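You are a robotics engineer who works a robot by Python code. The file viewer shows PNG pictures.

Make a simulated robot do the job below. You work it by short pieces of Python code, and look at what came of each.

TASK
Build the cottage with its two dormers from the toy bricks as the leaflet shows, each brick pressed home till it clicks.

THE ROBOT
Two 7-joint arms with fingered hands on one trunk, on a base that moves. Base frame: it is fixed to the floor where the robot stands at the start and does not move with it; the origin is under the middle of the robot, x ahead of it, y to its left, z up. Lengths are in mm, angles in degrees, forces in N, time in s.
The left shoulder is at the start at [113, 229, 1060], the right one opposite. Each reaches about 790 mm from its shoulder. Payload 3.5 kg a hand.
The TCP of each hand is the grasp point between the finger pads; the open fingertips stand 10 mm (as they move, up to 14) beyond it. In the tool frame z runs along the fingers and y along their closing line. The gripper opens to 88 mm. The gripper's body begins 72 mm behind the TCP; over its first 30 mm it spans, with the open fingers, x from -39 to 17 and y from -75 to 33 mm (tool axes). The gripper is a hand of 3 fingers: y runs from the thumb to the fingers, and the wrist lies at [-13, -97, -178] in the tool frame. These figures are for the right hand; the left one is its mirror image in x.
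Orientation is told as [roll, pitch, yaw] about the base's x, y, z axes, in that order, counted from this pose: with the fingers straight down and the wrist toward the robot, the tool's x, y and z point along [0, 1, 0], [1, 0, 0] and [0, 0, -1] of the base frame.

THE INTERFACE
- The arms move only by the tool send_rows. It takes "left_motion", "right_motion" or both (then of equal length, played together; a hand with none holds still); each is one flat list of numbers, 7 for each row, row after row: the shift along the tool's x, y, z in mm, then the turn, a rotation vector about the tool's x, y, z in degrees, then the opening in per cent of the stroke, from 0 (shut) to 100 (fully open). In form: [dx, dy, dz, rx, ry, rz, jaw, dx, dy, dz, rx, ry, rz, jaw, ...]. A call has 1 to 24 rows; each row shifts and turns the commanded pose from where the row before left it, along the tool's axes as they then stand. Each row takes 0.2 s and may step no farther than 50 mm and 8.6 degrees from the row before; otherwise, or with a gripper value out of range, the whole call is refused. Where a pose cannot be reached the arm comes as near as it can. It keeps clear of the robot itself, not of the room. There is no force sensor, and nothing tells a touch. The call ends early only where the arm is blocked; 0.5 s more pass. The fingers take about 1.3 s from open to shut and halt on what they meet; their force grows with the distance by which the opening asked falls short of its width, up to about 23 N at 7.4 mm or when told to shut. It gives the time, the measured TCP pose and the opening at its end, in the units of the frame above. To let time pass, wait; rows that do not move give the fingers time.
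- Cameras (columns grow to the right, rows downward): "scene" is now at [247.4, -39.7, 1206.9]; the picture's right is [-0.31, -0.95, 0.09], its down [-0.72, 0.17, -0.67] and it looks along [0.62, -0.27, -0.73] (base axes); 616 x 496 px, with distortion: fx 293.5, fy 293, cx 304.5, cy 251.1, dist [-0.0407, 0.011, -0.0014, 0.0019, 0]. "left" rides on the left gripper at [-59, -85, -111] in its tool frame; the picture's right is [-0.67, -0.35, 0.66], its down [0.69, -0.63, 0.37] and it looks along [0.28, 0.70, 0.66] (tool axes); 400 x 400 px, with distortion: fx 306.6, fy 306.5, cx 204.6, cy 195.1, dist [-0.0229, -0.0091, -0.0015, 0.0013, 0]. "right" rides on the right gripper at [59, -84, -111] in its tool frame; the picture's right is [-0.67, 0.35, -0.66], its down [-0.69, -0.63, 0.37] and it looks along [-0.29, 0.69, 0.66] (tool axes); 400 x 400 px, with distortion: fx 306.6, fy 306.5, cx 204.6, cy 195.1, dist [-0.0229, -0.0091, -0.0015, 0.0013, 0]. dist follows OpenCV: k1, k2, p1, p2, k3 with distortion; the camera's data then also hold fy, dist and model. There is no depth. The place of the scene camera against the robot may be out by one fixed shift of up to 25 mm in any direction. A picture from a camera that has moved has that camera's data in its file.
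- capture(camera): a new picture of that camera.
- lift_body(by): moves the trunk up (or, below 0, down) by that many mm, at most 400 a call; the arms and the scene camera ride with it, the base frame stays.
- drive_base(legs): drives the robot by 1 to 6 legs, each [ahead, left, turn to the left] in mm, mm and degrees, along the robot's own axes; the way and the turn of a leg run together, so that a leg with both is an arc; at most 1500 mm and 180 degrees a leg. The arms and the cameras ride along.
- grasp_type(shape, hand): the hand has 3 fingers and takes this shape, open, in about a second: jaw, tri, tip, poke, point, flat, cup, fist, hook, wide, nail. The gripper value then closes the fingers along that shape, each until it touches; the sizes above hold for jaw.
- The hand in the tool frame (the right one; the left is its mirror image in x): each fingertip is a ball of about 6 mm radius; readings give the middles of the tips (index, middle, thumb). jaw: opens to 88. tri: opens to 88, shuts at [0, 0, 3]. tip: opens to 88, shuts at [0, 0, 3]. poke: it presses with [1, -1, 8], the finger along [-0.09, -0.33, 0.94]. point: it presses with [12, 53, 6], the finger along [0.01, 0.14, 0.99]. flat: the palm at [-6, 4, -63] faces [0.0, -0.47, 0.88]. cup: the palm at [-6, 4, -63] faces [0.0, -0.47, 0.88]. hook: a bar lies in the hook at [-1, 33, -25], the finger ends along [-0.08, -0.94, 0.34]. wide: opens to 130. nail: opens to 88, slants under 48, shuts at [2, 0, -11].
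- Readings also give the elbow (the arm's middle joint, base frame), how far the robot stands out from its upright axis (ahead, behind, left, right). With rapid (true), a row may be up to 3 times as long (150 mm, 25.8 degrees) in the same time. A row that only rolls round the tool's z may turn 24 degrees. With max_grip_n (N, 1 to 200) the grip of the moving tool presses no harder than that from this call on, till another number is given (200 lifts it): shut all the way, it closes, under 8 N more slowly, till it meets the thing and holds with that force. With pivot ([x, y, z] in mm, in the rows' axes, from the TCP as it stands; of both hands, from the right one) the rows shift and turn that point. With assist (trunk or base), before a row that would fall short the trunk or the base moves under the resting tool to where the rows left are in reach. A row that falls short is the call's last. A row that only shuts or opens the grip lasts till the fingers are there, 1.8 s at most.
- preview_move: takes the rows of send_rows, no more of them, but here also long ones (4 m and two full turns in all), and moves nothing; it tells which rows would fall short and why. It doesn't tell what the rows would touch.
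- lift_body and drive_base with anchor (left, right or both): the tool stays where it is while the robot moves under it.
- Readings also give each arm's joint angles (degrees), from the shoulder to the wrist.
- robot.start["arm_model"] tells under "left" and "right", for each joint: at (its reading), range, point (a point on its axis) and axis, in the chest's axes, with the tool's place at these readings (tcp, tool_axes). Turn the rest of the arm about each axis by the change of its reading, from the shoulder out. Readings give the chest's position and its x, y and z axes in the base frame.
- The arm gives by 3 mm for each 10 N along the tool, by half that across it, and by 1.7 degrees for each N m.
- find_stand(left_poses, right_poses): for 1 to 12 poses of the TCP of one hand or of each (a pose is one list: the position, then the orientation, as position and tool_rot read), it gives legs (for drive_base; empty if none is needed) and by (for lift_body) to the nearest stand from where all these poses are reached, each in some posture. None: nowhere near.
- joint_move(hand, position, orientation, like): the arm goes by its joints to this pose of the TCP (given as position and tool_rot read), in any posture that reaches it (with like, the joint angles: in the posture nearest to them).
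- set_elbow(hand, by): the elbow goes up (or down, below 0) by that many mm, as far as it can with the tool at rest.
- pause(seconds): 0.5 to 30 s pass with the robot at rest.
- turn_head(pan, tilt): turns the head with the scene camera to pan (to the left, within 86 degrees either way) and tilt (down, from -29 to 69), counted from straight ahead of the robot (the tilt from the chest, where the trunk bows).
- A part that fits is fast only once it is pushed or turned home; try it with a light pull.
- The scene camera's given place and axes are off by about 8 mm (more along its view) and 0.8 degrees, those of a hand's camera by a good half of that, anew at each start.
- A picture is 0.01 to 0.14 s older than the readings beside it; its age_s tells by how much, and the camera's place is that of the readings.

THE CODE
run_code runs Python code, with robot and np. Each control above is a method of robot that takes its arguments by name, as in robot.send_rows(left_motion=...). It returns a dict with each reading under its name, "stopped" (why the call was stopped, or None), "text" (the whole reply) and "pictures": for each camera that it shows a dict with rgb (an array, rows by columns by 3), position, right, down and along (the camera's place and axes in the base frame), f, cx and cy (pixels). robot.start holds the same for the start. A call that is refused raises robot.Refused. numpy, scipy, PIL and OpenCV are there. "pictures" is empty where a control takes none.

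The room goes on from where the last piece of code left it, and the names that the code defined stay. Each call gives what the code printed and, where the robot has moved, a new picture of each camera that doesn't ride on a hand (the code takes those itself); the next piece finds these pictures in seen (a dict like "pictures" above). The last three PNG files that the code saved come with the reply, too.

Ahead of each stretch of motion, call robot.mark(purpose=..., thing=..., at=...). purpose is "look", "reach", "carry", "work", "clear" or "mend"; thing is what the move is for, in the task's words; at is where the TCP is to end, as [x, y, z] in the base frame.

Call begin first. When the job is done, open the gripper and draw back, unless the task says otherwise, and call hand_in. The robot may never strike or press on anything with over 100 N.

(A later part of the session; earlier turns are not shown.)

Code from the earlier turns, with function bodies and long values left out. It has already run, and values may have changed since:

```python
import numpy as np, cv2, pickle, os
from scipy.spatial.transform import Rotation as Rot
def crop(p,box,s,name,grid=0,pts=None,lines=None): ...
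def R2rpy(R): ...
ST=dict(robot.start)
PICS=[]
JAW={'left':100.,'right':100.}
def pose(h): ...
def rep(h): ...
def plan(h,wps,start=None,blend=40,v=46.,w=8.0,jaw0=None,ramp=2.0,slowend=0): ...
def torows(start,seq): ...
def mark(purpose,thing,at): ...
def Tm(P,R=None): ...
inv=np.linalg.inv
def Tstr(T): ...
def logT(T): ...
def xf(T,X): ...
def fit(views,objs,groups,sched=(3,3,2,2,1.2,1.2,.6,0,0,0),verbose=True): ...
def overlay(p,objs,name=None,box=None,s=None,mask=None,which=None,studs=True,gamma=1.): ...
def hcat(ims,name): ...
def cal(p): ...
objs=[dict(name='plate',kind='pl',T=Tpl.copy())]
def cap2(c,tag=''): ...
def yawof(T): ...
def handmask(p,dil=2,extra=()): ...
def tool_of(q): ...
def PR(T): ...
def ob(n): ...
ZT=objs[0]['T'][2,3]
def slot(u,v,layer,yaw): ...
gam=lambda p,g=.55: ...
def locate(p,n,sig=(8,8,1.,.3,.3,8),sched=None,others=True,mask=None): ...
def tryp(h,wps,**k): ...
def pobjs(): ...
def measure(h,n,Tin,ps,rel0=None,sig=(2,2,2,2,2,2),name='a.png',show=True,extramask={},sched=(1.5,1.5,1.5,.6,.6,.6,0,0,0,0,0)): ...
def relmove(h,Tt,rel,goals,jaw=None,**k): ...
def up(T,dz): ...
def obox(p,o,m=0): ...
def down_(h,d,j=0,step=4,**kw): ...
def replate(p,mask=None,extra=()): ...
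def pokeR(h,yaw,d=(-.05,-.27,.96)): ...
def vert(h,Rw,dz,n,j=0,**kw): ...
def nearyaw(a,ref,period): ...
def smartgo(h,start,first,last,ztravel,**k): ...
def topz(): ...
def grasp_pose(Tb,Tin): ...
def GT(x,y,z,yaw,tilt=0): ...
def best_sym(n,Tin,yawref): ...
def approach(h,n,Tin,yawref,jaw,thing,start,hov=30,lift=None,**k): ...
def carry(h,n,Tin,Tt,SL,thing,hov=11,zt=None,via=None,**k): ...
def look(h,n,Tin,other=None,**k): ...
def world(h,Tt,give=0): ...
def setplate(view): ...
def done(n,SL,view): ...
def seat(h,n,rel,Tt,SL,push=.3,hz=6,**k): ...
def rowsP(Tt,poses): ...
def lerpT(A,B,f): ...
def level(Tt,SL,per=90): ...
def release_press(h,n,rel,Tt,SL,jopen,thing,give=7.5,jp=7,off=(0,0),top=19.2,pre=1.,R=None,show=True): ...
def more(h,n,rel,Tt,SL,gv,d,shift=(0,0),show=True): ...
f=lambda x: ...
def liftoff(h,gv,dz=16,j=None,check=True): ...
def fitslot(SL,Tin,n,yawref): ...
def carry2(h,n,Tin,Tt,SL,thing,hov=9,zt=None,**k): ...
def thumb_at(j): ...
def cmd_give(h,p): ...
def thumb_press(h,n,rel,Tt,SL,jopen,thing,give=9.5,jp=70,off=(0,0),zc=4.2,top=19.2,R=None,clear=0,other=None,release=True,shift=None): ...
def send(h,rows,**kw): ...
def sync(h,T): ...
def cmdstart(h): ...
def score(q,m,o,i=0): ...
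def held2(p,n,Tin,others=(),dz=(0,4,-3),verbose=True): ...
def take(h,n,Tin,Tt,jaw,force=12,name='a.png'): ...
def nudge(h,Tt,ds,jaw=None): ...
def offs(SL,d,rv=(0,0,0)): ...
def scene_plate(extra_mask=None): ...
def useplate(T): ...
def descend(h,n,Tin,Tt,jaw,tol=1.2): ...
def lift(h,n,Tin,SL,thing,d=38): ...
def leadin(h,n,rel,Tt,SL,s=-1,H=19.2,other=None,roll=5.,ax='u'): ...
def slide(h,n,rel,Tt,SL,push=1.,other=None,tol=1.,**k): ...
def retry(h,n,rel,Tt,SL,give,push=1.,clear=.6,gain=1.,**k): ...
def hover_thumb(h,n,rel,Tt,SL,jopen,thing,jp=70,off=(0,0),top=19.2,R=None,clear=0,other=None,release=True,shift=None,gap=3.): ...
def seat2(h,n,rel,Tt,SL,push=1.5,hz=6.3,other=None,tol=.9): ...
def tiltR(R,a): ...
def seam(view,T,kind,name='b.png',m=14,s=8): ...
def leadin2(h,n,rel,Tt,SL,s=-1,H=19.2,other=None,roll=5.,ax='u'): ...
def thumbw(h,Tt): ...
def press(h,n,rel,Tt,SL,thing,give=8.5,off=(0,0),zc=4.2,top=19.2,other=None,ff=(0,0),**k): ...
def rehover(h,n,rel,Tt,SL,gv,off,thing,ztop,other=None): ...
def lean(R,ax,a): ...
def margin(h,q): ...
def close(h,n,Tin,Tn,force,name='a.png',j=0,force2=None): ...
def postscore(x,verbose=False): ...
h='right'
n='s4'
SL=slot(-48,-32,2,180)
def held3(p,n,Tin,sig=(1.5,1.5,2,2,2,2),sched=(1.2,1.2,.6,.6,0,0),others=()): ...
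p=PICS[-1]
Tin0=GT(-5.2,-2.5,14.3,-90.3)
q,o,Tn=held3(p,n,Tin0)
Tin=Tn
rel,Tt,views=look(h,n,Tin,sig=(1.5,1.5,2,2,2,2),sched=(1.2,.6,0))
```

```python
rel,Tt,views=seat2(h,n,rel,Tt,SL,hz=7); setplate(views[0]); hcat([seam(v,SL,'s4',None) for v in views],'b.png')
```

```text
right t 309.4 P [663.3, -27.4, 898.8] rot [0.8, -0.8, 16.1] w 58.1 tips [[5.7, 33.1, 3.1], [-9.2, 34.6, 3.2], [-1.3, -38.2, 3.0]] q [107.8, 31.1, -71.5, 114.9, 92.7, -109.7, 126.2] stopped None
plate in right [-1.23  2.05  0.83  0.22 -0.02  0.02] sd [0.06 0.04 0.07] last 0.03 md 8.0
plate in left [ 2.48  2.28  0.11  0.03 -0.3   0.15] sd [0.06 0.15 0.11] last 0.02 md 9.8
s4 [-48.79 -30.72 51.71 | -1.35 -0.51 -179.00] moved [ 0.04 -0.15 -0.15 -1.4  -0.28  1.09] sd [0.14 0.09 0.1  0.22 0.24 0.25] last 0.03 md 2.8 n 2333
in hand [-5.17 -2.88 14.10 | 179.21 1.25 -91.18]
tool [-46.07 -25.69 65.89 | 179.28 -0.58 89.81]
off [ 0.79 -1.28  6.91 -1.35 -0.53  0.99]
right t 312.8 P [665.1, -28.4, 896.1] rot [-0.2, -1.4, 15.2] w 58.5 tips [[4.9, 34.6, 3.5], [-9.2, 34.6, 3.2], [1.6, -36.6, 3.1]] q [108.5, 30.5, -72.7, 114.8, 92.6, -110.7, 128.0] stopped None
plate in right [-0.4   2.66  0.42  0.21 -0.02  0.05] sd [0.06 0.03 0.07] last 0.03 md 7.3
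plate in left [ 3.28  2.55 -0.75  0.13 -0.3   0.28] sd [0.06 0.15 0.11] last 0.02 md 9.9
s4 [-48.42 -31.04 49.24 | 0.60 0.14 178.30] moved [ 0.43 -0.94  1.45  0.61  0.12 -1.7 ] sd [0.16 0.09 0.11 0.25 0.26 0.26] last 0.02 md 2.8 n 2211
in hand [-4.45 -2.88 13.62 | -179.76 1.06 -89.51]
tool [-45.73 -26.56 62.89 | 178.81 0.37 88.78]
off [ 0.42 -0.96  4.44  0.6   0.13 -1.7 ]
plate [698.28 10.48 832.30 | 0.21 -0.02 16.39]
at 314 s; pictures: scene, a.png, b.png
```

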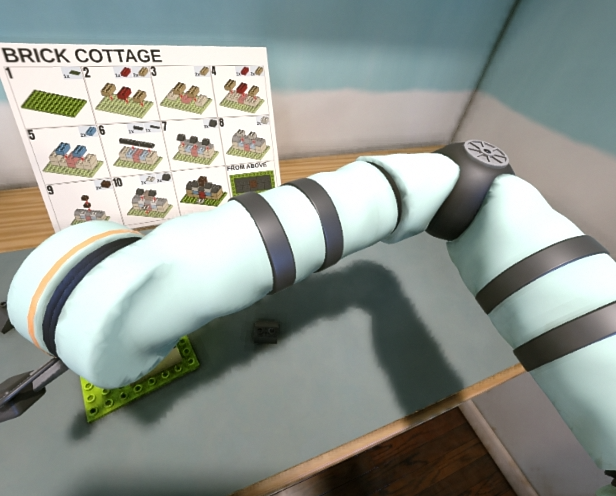

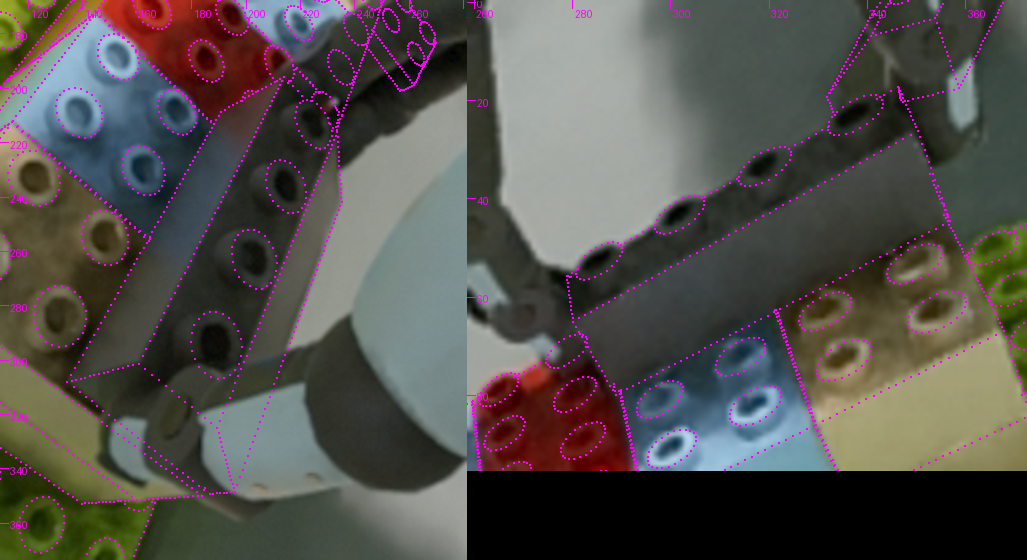

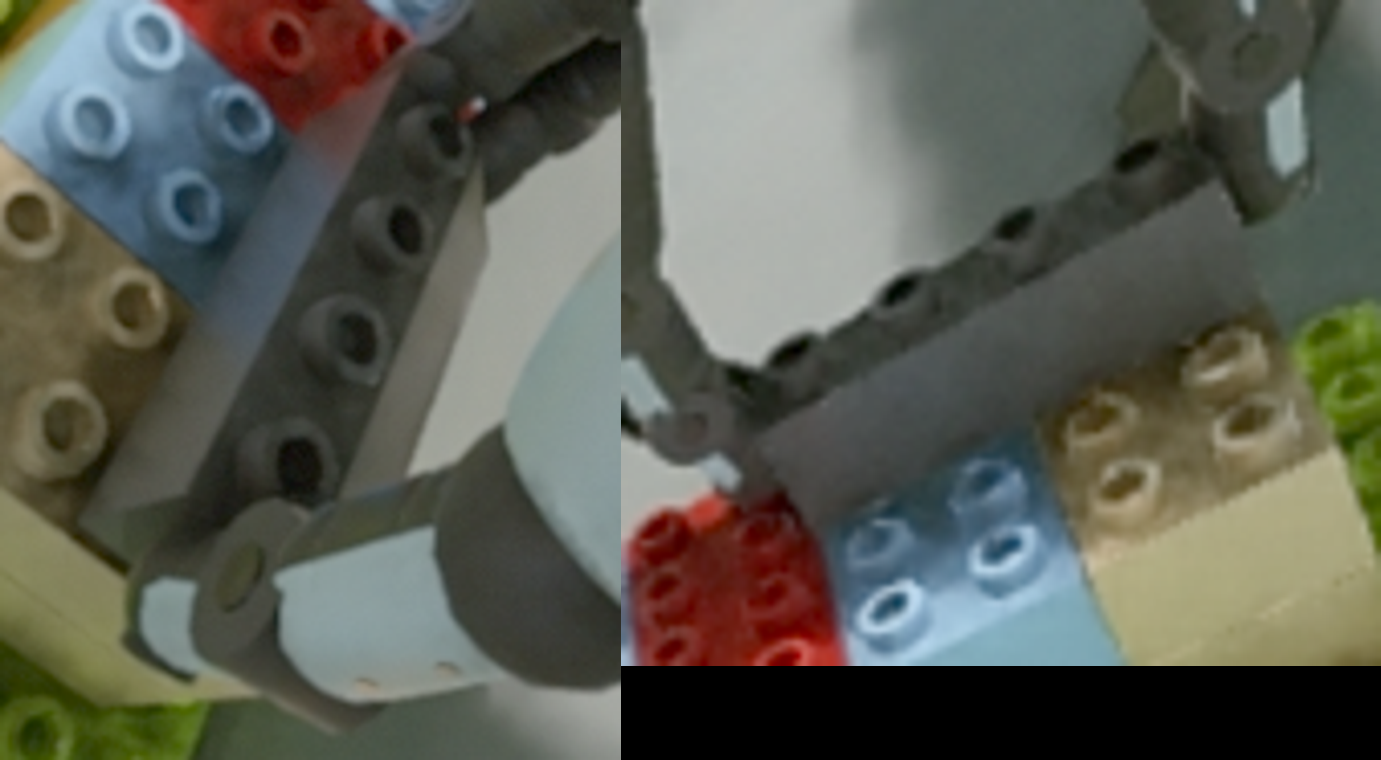

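```python
def about(h,Tt,rel,steps):
    """rows that shift the held brick by (du,dv,dz) and turn it about z by the 4th number, about its own middle"""
    Tin=inv(Tt)@rel; G=rel; ps=[]
    for s in steps: G=offs(G,s[:3],(0,0,s[3]) if len(s)==4 else (s[3:] if len(s)==6 else (0,0,0))); ps.append((G@inv(Tin),JAW[h]))
    send(h,rowsP(Tt,ps)); rep(h)
about(h,Tt,rel,[(0,0,3.6),(.2,-.7,1.2,1.4)])
rel,Tt,views=look(h,n,inv(Tt)@rel,sig=(1.5,1.5,2,2,2,2),sched=(1.2,.6,0)); print('off',rel[:3,3]-SL[:3,3],logT(inv(SL)@rel)[3:]); setplate(views[0])
```

```text
right t 316.4 P [663.1, -29.6, 899.7] rot [-0.3, -1.2, 16.7] w 58.6 tips [[4.9, 34.6, 3.5], [-9.2, 34.6, 3.2], [-0.6, -38.0, 3.0]] q [108.2, 31.1, -72.0, 115.0, 92.7, -110.1, 125.7] stopped None
plate in right [ 0.52 -0.99  1.72  0.2  -0.05 -0.03] sd [0.06 0.04 0.07] last 0.03 md 8.1
plate in left [ 3.59 -0.12 -0.81  0.15 -0.28  0.2 ] sd [0.06 0.15 0.11] last 0.01 md 9.5
s4 [-48.65 -32.24 51.71 | 0.20 -0.22 -179.18] moved [ 0.16  0.57 -0.29 -0.5  -0.23  0.95] sd [0.14 0.09 0.1  0.23 0.24 0.24] last 0.04 md 2.7 n 2343
in hand [-5.01 -3.05 13.91 | 179.72 1.29 -90.46]
tool [-45.90 -27.10 65.63 | 178.92 0.47 90.36]
off [-0.65 -0.24  6.91] [ 0.2  -0.22  0.82]
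plate [699.05 9.67 833.57 | 0.20 -0.05 16.37]
at 317 s; pictures: scene, a.png
```

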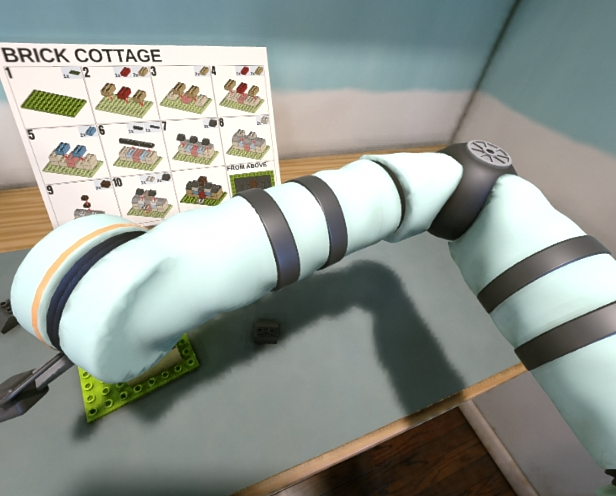

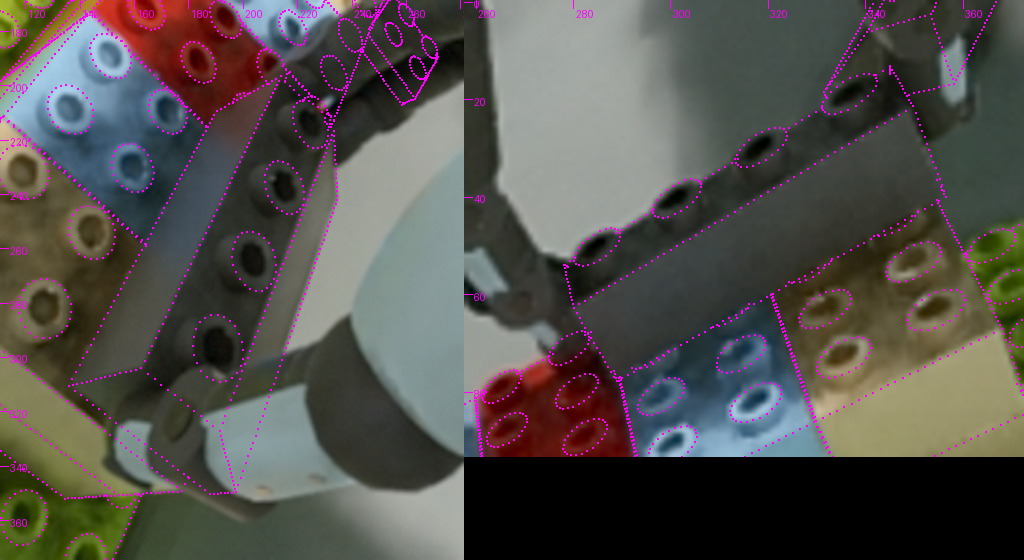

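```python
about(h,Tt,rel,[(.35,.35,-1.4,-.5),(0,0,-2.2,0),(0,0,-1.6,0)])
rel,Tt,views=look(h,n,inv(Tt)@rel,rel0=up(SL,3.6),sig=(1.5,1.5,2,2,2,2),sched=(1.2,.6,0)); print('off',rel[:3,3]-SL[:3,3],logT(inv(SL)@rel)[3:]); setplate(views[0])
```

```text
right t 320.0 P [664.7, -29.2, 895.7] rot [-0.3, -1.1, 16.2] w 58.4 tips [[6.1, 33.4, 3.4], [-9.2, 34.6, 3.2], [0.9, -37.1, 2.9]] q [107.9, 30.7, -72.4, 114.6, 92.1, -110.0, 126.1] stopped None
plate in right [ 1.36  0.73  1.04  0.18 -0.08  0.01] sd [0.06 0.03 0.07] last 0.03 md 7.5
plate in left [ 3.32  0.86 -0.79  0.13 -0.3   0.23] sd [0.06 0.15 0.11] last 0.02 md 9.6
s4 [-48.17 -32.01 48.64 | 1.42 -0.23 -179.87] moved [ 0.17  0.01  0.24  1.42 -0.23  0.13] sd [0.16 0.09 0.11 0.23 0.27 0.26] last 0.01 md 2.9 n 2173
in hand [-4.97 -3.04 13.41 | -179.04 1.24 -90.28]
tool [-45.35 -26.95 62.06 | 178.99 0.45 89.85]
off [-0.17 -0.01  3.84] [ 1.42 -0.23  0.13]
plate [700.15 10.75 832.89 | 0.18 -0.08 16.38]
at 321 s; pictures: scene, a.png
```

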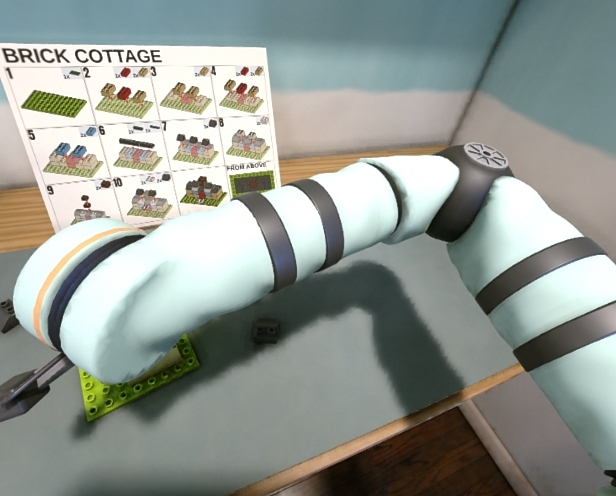

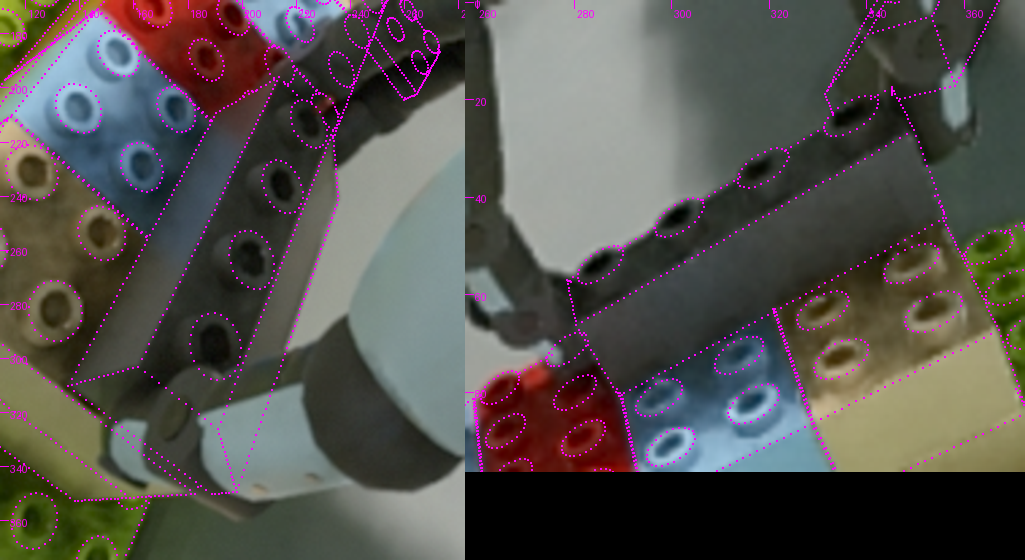

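```python
sync(h,objs[0]['T']@Tt)
rel,Tt,views=hover_thumb(h,n,rel,Tt,SL,87,'short roof slope of step 6',R=tiltR(level(Tt,SL),10),off=(0,2)); setplate(views[0])
hcat([seam(v,SL,'s4',None) for v in views],'b.png'); print(thumbw(h,Tt)-SL[:3,3],'off',rel[:3,3]-SL[:3,3])
```

```text
right t 324.2 P [697.0, -22.9, 920.3] rot [0.1, -10.3, 16.3] w 59.9 tips [[5.8, 34.8, 4.2], [-9.0, 36.7, 3.2], [0.1, -33.2, 3.2]] q [107.3, 31.2, -70.7, 113.9, 83.2, -109.9, 124.2] stopped None
plate in right [-0.32  0.43  1.26  0.17 -0.09  0.19] sd [0.1  0.04 0.11] last 0.00 md 8.9
plate in left [ 1.91  0.26 -0.78  0.3  -0.22  0.2 ] sd [0.06 0.16 0.12] last 0.01 md 9.9
s4 [-48.23 -32.03 48.59 | 1.08 -0.12 179.97] moved [ 0.06  0.01 -0.05 -0.34  0.11 -0.17] sd [0.1  0.07 0.09 0.17 0.17 0.13] last 0.02 md 3.0 n 2554
in hand [-2.40 -41.55 31.87 | -178.99 10.27 -90.14]
tool [-12.94 -29.71 87.27 | 169.85 0.04 89.83]
off [ 0.23  0.03  3.79  1.08 -0.12 -0.03] thumb [ 2.94  2.48 33.47]
plate [699.72 11.07 833.11 | 0.17 -0.09 16.57]
[-1.44  2.39 33.5 ] off [-0.23 -0.03  3.79]
at 325 s; pictures: scene, a.png, b.png
```

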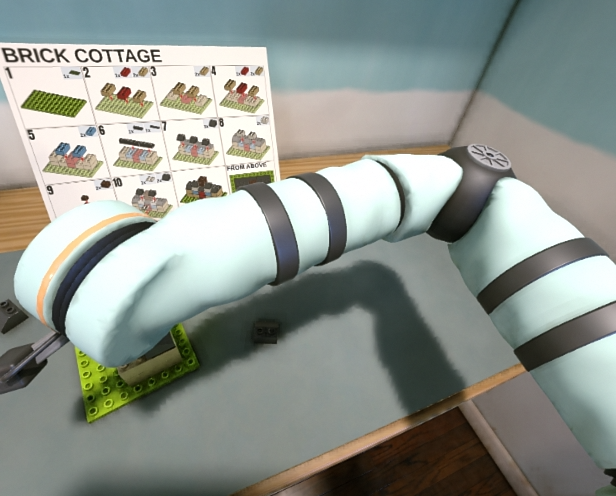

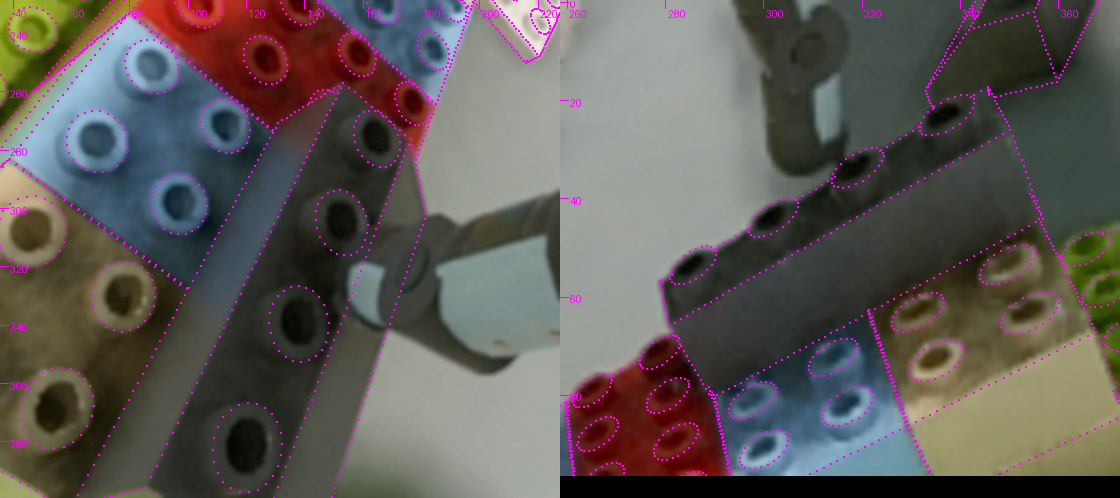

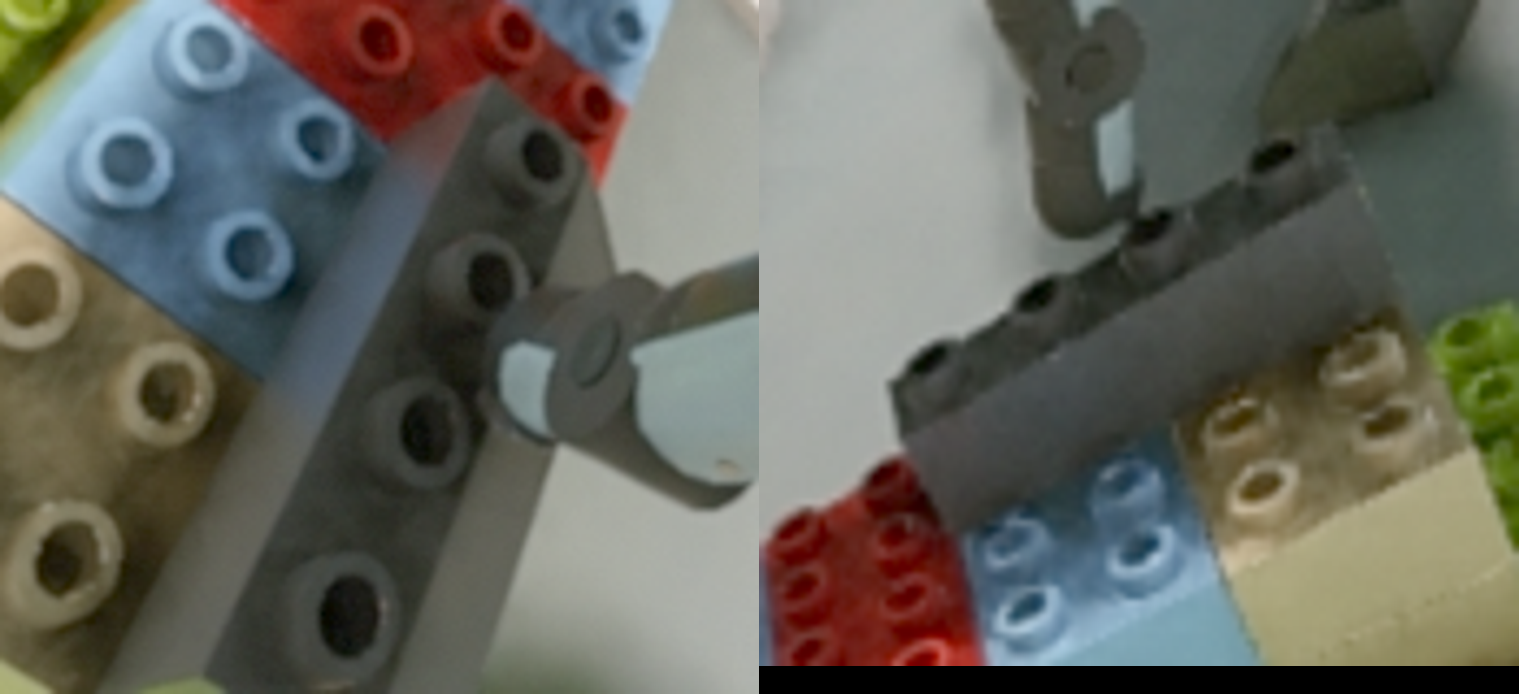

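```python
rel,Tt,views,gv=press(h,n,rel,Tt,SL,'short roof slope of step 6',off=(0,1.8),give=11,zc=5.5,ff=(2,0),sched=(1.5,.6,0))
```

```text
right t 326.5 P [696.2, -20.4, 915.2] rot [0.7, -8.4, 16.2] w 60.3 tips [[4.6, 35.9, 3.4], [-8.9, 37.0, 3.9], [0.9, -37.8, 2.0]] q [106.3, 30.8, -70.3, 111.7, 83.4, -108.1, 121.7] stopped None
plate in right [ 0.15 -0.84  1.64  0.17 -0.1  -0.02] sd [0.09 0.04 0.1 ] last 0.01 md 8.2
plate in left [ 1.73 -1.53  0.75  0.14 -0.14 -0.15] sd [0.07 0.16 0.12] last 0.03 md 10.7
s4 [-48.21 -31.83 46.85 | 5.43 0.07 -179.96] moved [ 0.22 -0.12  1.26  5.43  0.08  0.03] sd [0.1  0.08 0.11 0.22 0.18 0.13] last 0.01 md 3.8 n 2243
in hand [-3.90 -41.54 30.15 | -174.10 8.15 -90.21]
tool [-11.41 -28.36 82.67 | 171.77 -0.50 89.83]
off [ 0.21 -0.17  2.05  5.43  0.08  0.03] give 15.2 thumb [-0.53  4.72 30.49]
plate [700.10 10.30 833.48 | 0.17 -0.10 16.55]
at 327 s; pictures: scene, a.png, b.png
```

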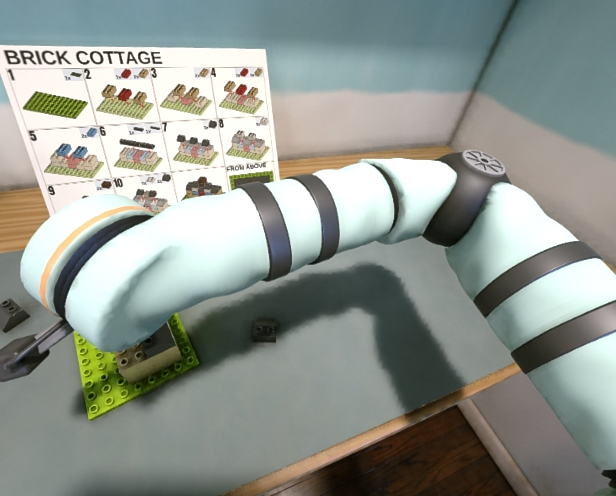

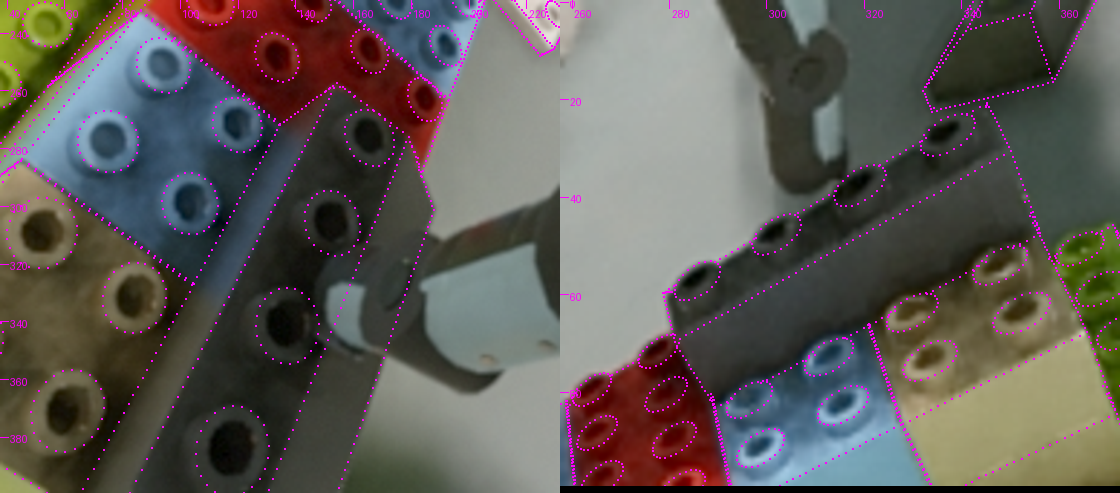

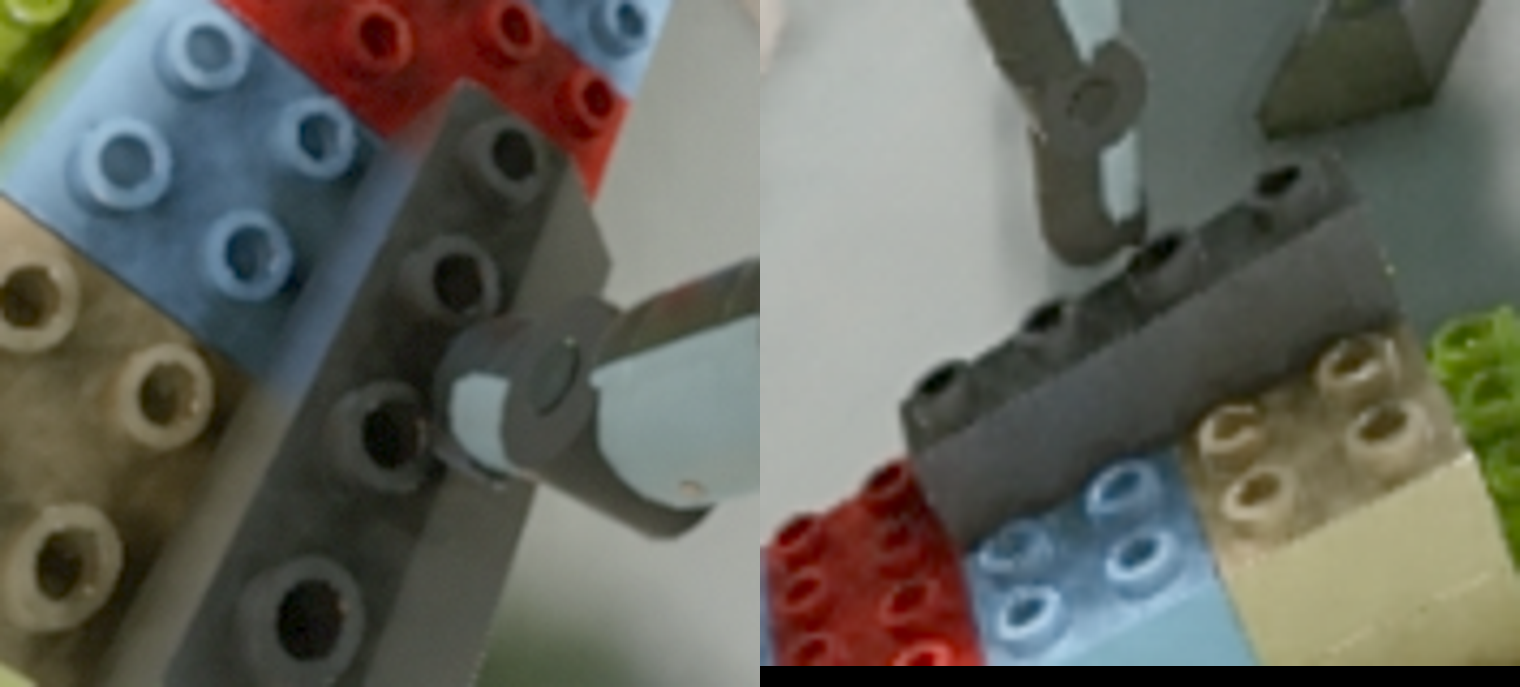

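```python
def rehover(h,n,rel,Tt,SL,gv,off,thing,ztop,other=None,dtilt=0,drop=0):
    """thumb presses: rise, go over another spot; ztop = highest stud top above slot"""
    tn=thumb_at(JAW[h]); th=xf(Tt,tn)-SL[:3,3]; rise=gv+max(ztop+9.5-th[2],3); dx,dy=off[0]-th[0],off[1]-th[1]; mark('work',thing,xf(objs[0]['T'],Tt[:3,3]+[dx,dy,0]))
    ps=[]
    for fx,fz,fr,ez in [(0,.3,0,0),(0,.65,0,0),(0,1,0,0),(.5,1,.5,.8),(1,1,1,0)]+([(1,1,1,-drop)] if drop else []):
        R=tiltR(Tt[:3,:3],dtilt*fr); ps.append((Tm(th+SL[:3,3]+[dx*fx,dy*fx,rise*fz+ez]-R@tn,R),JAW[h]))
    send(h,rowsP(Tt,ps)); rep(h)
    rel,Tt,views=look(h,n,inv(Tt)@rel,other=other,rel0=rel,sig=(1,1,2,3,2,1),sched=(1.5,.6,0)); print('off',rel[:3,3]-SL[:3,3],logT(inv(SL)@rel)[3:],'thumb',thumbw(h,Tt)-SL[:3,3]); setplate(views[0]); return rel,Tt,views
sync(h,objs[0]['T']@Tt); r0=rel.copy()
rel,Tt,views=rehover(h,n,rel,Tt,SL,gv,(0,-8),'short roof slope of step 6',24.5,dtilt=-6)
```

```text
right t 328.8 P [704.9, -33.2, 917.2] rot [0.6, -4.4, 16.3] w 61.3 tips [[4.6, 35.9, 3.4], [-8.9, 37.0, 3.9], [-0.2, -37.5, 2.2]] q [106.5, 32.8, -68.9, 110.4, 88.1, -107.1, 117.9] stopped None
plate in right [-0.49  0.35  0.14  0.17 -0.02 -0.06] sd [0.08 0.04 0.09] last 0.03 md 9.2
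plate in left [ 1.26  0.02 -0.19 -0.02 -0.14 -0.1 ] sd [0.05 0.14 0.1 ] last 0.03 md 10.2
s4 [-47.93 -32.28 44.97 | 0.31 0.29 -179.78] moved [-0.29  0.28 -1.87 -5.12  0.21  0.17] sd [0.07 0.07 0.09 0.21 0.16 0.11] last 0.01 md 3.5 n 2365
in hand [9.24 -43.06 36.31 | -179.40 4.08 -90.37]
tool [-7.79 -41.83 84.40 | 175.63 -0.32 89.86]
off [ 0.07 -0.28  0.17] [0.31 0.29 0.22] thumb [ 2.99 -9.91 34.55]
plate [699.53 10.49 831.99 | 0.17 -0.02 16.49]
at 330 s; pictures: scene, a.png
```

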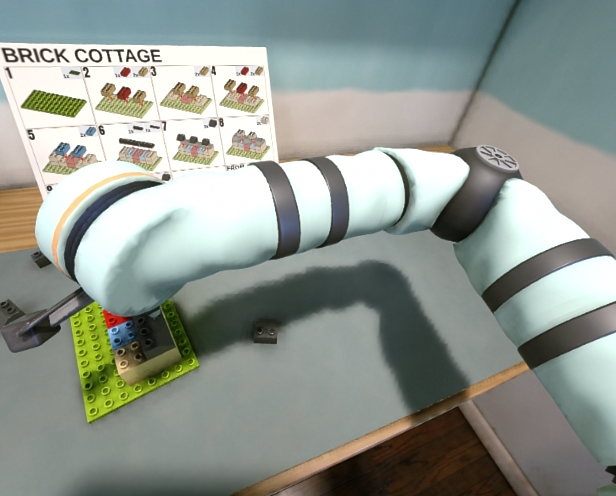

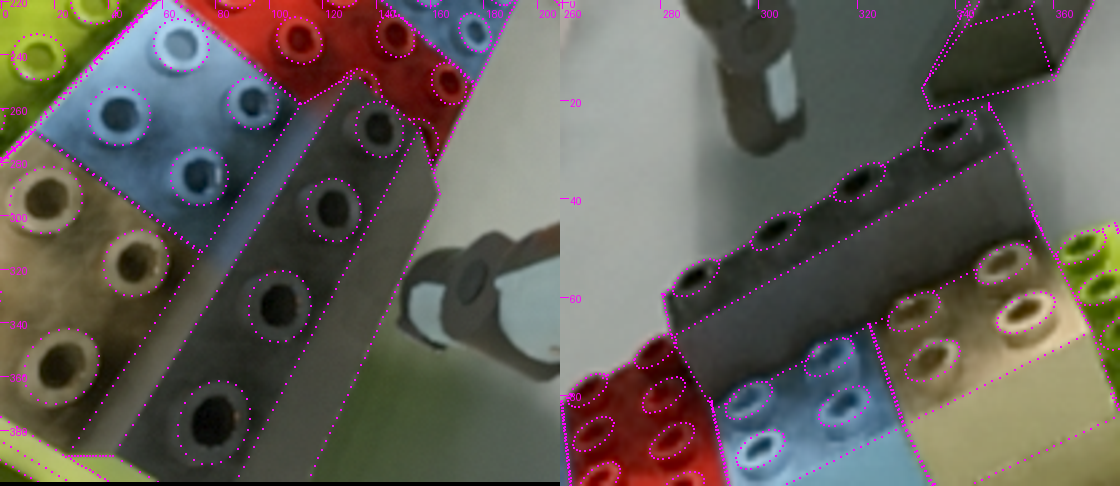

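```python
done('s4',SL,views[0])
h='right'; n='s6'; S6G=GT(-1.2,-1,11.5,0,6)
sync(h,objs[0]['T']@Tt); st=cmdstart(h); print(st[0],R2rpy(st[1]))
P,R=PR(ob(n)['T']@inv(S6G)); print(P,R2rpy(R),tryp(h,[(st[0]+[30,-100,15],None,47),(P+[0,0,66],R,47),(P,R,47)],start=st))
Tt=approach(h,n,S6G,8,47,'long roof slope of step 6',st,hov=30,lift=14,blend=30)
p,q,T=scene_plate(); useplate(T); overlay(q,pobjs(),'b.png',s=6,gamma=.7)
```

```text
plate [699.53 10.49 831.99 | 0.17 -0.02 16.49]
aim minus tracked [ 1.12 -0.78  0.68]
[705.06 -32.62 916.93] [ 0.32 -4.37 16.33]
[ 876.44 -680.51  843.39] [ 0.   -6.    8.46] (True, 18, 'every row is in reach')
grasp [ 876.44 -680.51  843.39] [ 0.   -6.    8.46]
18 rows; err [-0.24  1.01  2.81]
right t 336.5 P [876.2, -679.5, 876.2] rot [-0.3, -6.0, 8.7] w 41.2 tips [[5.2, 27.2, 3.7], [-9.1, 26.7, 3.2], [-0.3, -26.7, 2.0]] q [72.7, 73.4, -38.3, 38.1, 118.4, -68.9, -16.0] stopped None
s6 [878.31 -681.22 831.69 | 0.13 0.07 98.43] moved [ 0.24 -1.52 -0.16  0.13  0.07 -0.03] sd [0.09 0.14 0.19 0.25 0.21 0.16] last 0.01 md 2.3 n 9351
in tool [-0.96 -2.24 43.76 | -174.04 0.03 0.33]
plate in scene [ 1.41 -0.2   0.13 -0.08  0.05 -0.09] sd [0.16 0.06 0.19] last 0.03 md 10.6
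plate (scene) [700.94 10.70 831.98 | -0.08 0.05 16.40]
at 339 s; pictures: scene, a.png, b.png
```

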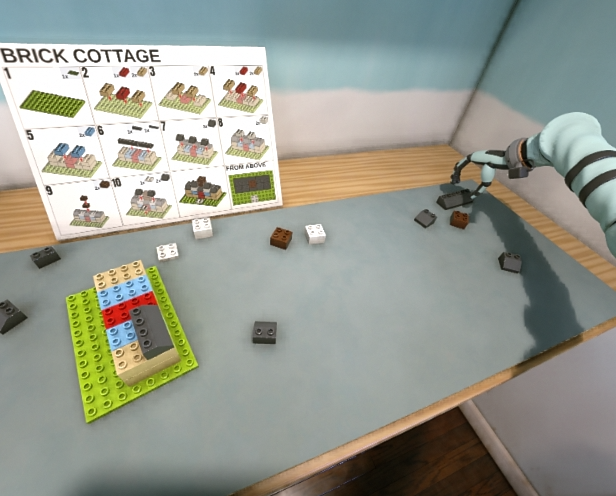

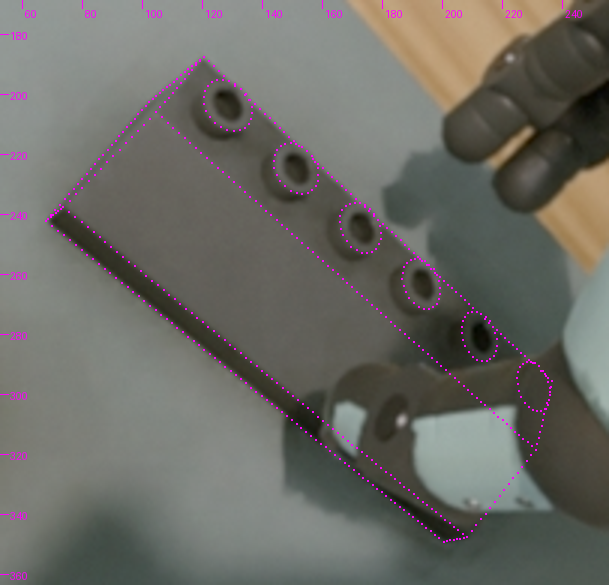

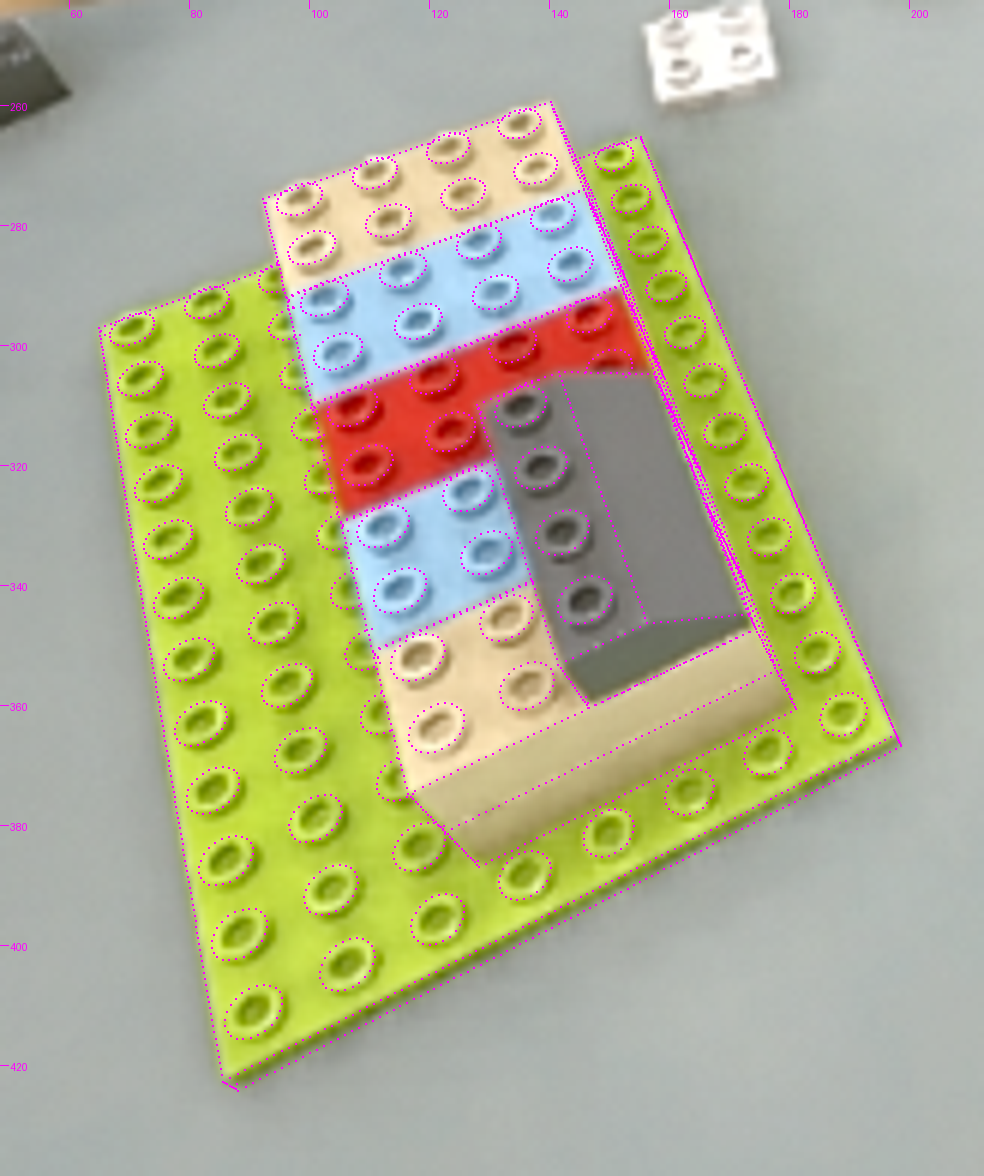

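```python
def descend2(h,n,Tin,Tt,jaw,short=3):
    Tb=ob(n)['T']; Tb=Tm(Tb[:3,3],yawof(Tb)); P,R=PR(Tb@inv(Tin)); sync(h,Tt)
    s,seq=plan(h,[(P+[0,0,18],R,jaw),(P+[0,0,short],R,jaw)],start=PR(Tt),v=12,ramp=1.2,blend=8); send(h,torows(s,seq)); rep(h)
    p=cap2(h,'at '+n); q,o=locate(p,n,sig=(4,4,3,.5,.5,2),sched=(2,1.2,.6,0)); ob(n)['T']=o[0]['T']; Tn=inv(tool_of(q))@o[0]['T']; print('in tool',Tstr(Tn))
    print('tips in brick',xf(inv(Tn),ST[h+'_fingertips'])); overlay(q,o,'a.png',which=[0],s=3.5,gamma=.6); return tool_of(q),Tn
Tt,Tn=descend2(h,n,S6G,Tt,47)
```

```text
right t 342.4 P [877.9, -680.0, 844.3] rot [0.4, -6.2, 8.1] w 41.2 tips [[5.2, 27.2, 3.7], [-9.1, 26.7, 3.2], [-0.3, -26.7, 2.0]] q [70.2, 70.9, -37.2, 36.0, 118.0, -65.7, -19.0] stopped None
s6 [876.54 -680.94 832.04 | 0.46 0.19 98.36] moved [ 0.53  1.71  0.35  0.33  0.12 -0.07] sd [0.08 0.16 0.16 0.34 0.21 0.19] last 0.02 md 2.3 n 10097
in tool [-1.35 -1.59 12.18 | -173.58 -0.55 -0.15]
tips in brick [[  6.39 -27.67  11.71]
 [ -7.91 -27.1   12.01]
 [  1.02  26.09   7.32]]
at 343 s; pictures: scene, a.png
```

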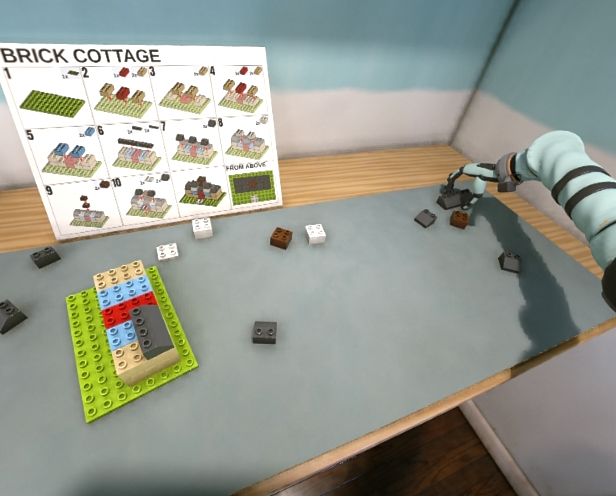

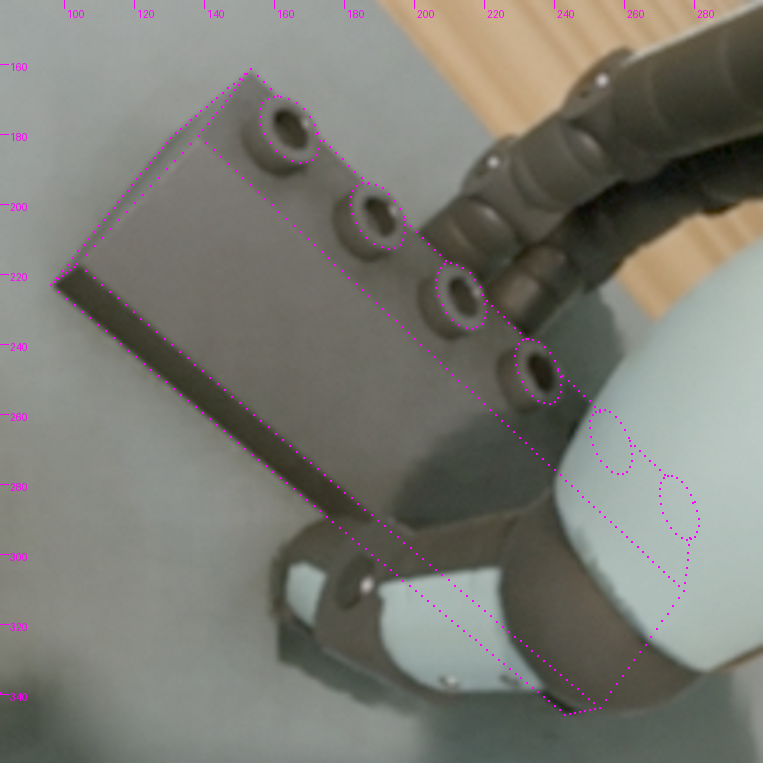

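```python
print(cmd_give(h,PICS[-1]))
def gripcheck(h,n,Tn,name='a.png',sig=(2,3,3,4,3,3)):
    p=cap2(h,'grip '+n); q,o,Tn=held3(p,n,Tn,sig=sig,sched=(2,1.2,.6,0)); t=np.array(ST[h+'_fingertips']); print('tips apart %.1f'%(t[:2,1].mean()-t[2,1]),'world',Tstr(o[0]['T'])); print('tips in brick',xf(inv(Tn),t).round(1).tolist())
    overlay(q,o,name,which=[0],s=3.5,gamma=.6); return tool_of(q),Tn
send(h,[[0,0,0,0,0,0,0]],max_grip_n=7); rep(h)
Tt,Tn=gripcheck(h,n,Tm([0,-1.5,.5])@Tn)
```

```text
[-1.9   0.33  0.31]
right t 346.0 P [877.8, -679.9, 844.7] rot [0.4, -6.1, 8.1] w 29.7 tips [[4.7, 18.7, 3.0], [-8.8, 19.6, 3.1], [0.1, -21.2, 2.2]] q [70.3, 70.9, -37.3, 36.0, 118.0, -65.8, -18.9] stopped None
in hand [-1.36 -2.39 12.16 | -175.10 -0.59 0.09] md 2.2 sd [0.08 0.17 0.17 0.49 0.24 0.18]
tips apart 40.3 world [875.60 -681.91 832.75 | -0.99 0.26 98.06]
tips in brick [[6.0, -20.2, 11.0], [-7.5, -21.2, 10.8], [1.3, 19.6, 8.3]]
at 346 s; pictures: scene, a.png
```

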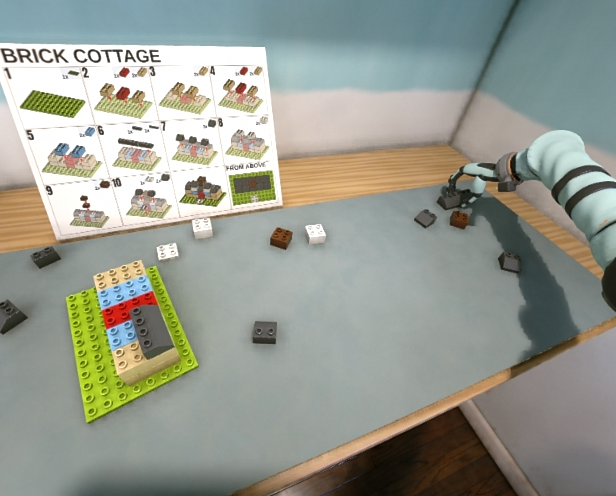

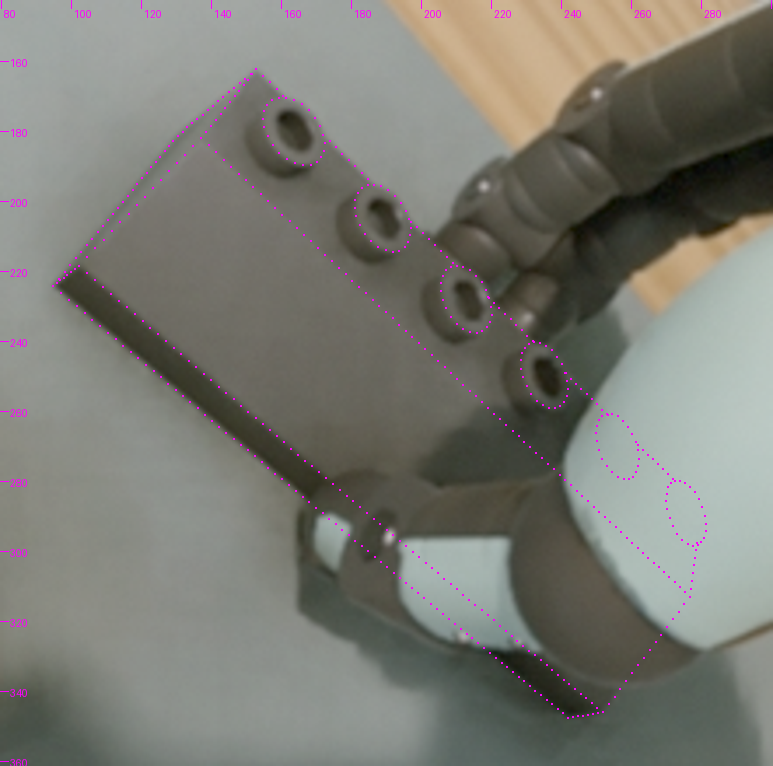

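```python
SL=slot(32,-32,2,180); mark('carry','long roof slope of step 6',(objs[0]['T']@SL@inv(Tn))[:3,3]); R=pose(h)[1]
send(h,[list(R.T@np.array([0,0,x]))+[0,0,0,0] for x in (2.5,4,5)]); rep(h)
Tt,Tn=gripcheck(h,n,Tn)
```

```text
right t 347.6 P [878.4, -678.9, 856.3] rot [0.3, -6.1, 8.2] w 21.9 tips [[5.1, 14.1, 3.8], [-9.1, 15.7, 3.3], [-0.3, -15.4, 1.1]] q [70.9, 71.9, -37.3, 37.1, 117.8, -66.8, -17.4] stopped None
in hand [-2.37 1.56 16.97 | -172.50 -2.26 -0.85] md 4.7 sd [0.21 0.68 0.65 1.28 0.62 0.52]
tips apart 30.3 world [880.23 -681.03 837.94 | 1.60 2.00 98.98]
tips in brick [[6.8, -10.8, 15.0], [-7.5, -12.2, 15.1], [1.7, 18.9, 13.6]]
at 348 s; pictures: scene, a.png
```

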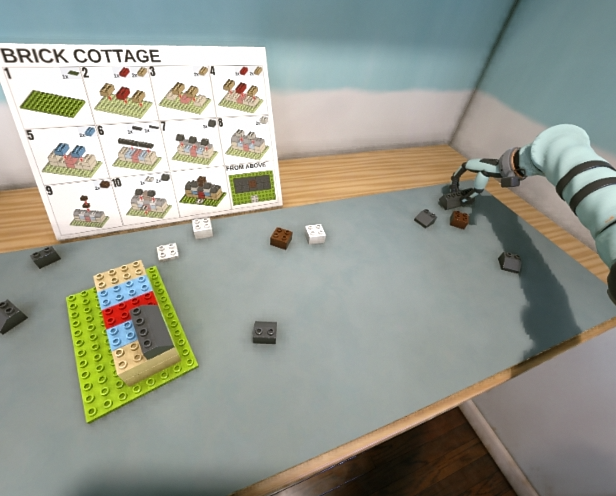

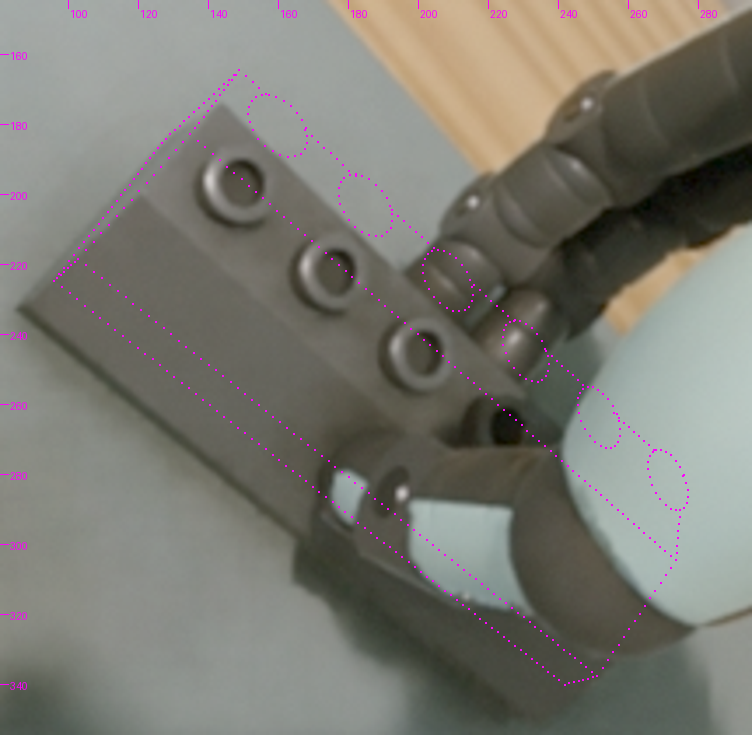

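```python
p=PICS[-1]; q=cal(p); Tt=tool_of(q); best=None
T0=ob(n)['T']; T0=Tm([T0[0,3],T0[1,3],ZT],yawof(T0))
for a in (-15,-25,-35):
    Tg=T0@Tm([0,15.85,0])@Tm([0,0,0],Rot.from_euler('x',a,degrees=True).as_matrix())@Tm([0,-15.85,0])
    q,o,Tn_=held3(p,n,inv(Tt)@Tg,sig=(3,5,5,8,3,3),sched=(3,2,1.2,.6,0)); s=score(q,handmask(p),o); print(a,s,Tstr(o[0]['T']))
    if best is None or s<best[0]: best=(s,o,Tn_)
o,Tn=best[1:]; overlay(q,o,'a.png',which=[0],s=3.5,gamma=.6); print('tips in brick',xf(inv(Tn),ST[h+'_fingertips']).round(1).tolist(),'lip edge z',xf(o[0]['T'],[(47,15.85,0),(-47,15.85,0)])[:,2]-ZT)
ps=cap2('scene'); crop(gam(ps,.6),(425,160,505,230),10,'b.png')
```

```text
in hand [-1.75 -3.24 17.43 | 164.19 -1.04 0.28] md 2.4 sd [0.09 0.08 0.25 0.32 0.25 0.11]
-15 2.459527015686035 [875.48 -681.10 836.99 | -21.71 0.67 97.97]
in hand [-1.75 -3.24 17.40 | 164.17 -1.04 0.27] md 2.4 sd [0.09 0.08 0.25 0.32 0.25 0.11]
-25 2.4596922397613525 [875.46 -681.09 837.02 | -21.73 0.67 97.99]
in hand [-1.74 -3.24 17.39 | 164.12 -1.04 0.27] md 2.4 sd [0.09 0.08 0.25 0.32 0.25 0.11]
-35 2.4488260746002197 [875.46 -681.09 837.04 | -21.78 0.67 97.98]
tips in brick [[6.7, -20.4, 8.5], [-7.5, -22.1, 8.2], [1.1, 7.2, 19.0]] lip edge z [-1.24 -0.14]
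at 350 s; pictures: a.png, b.png
```

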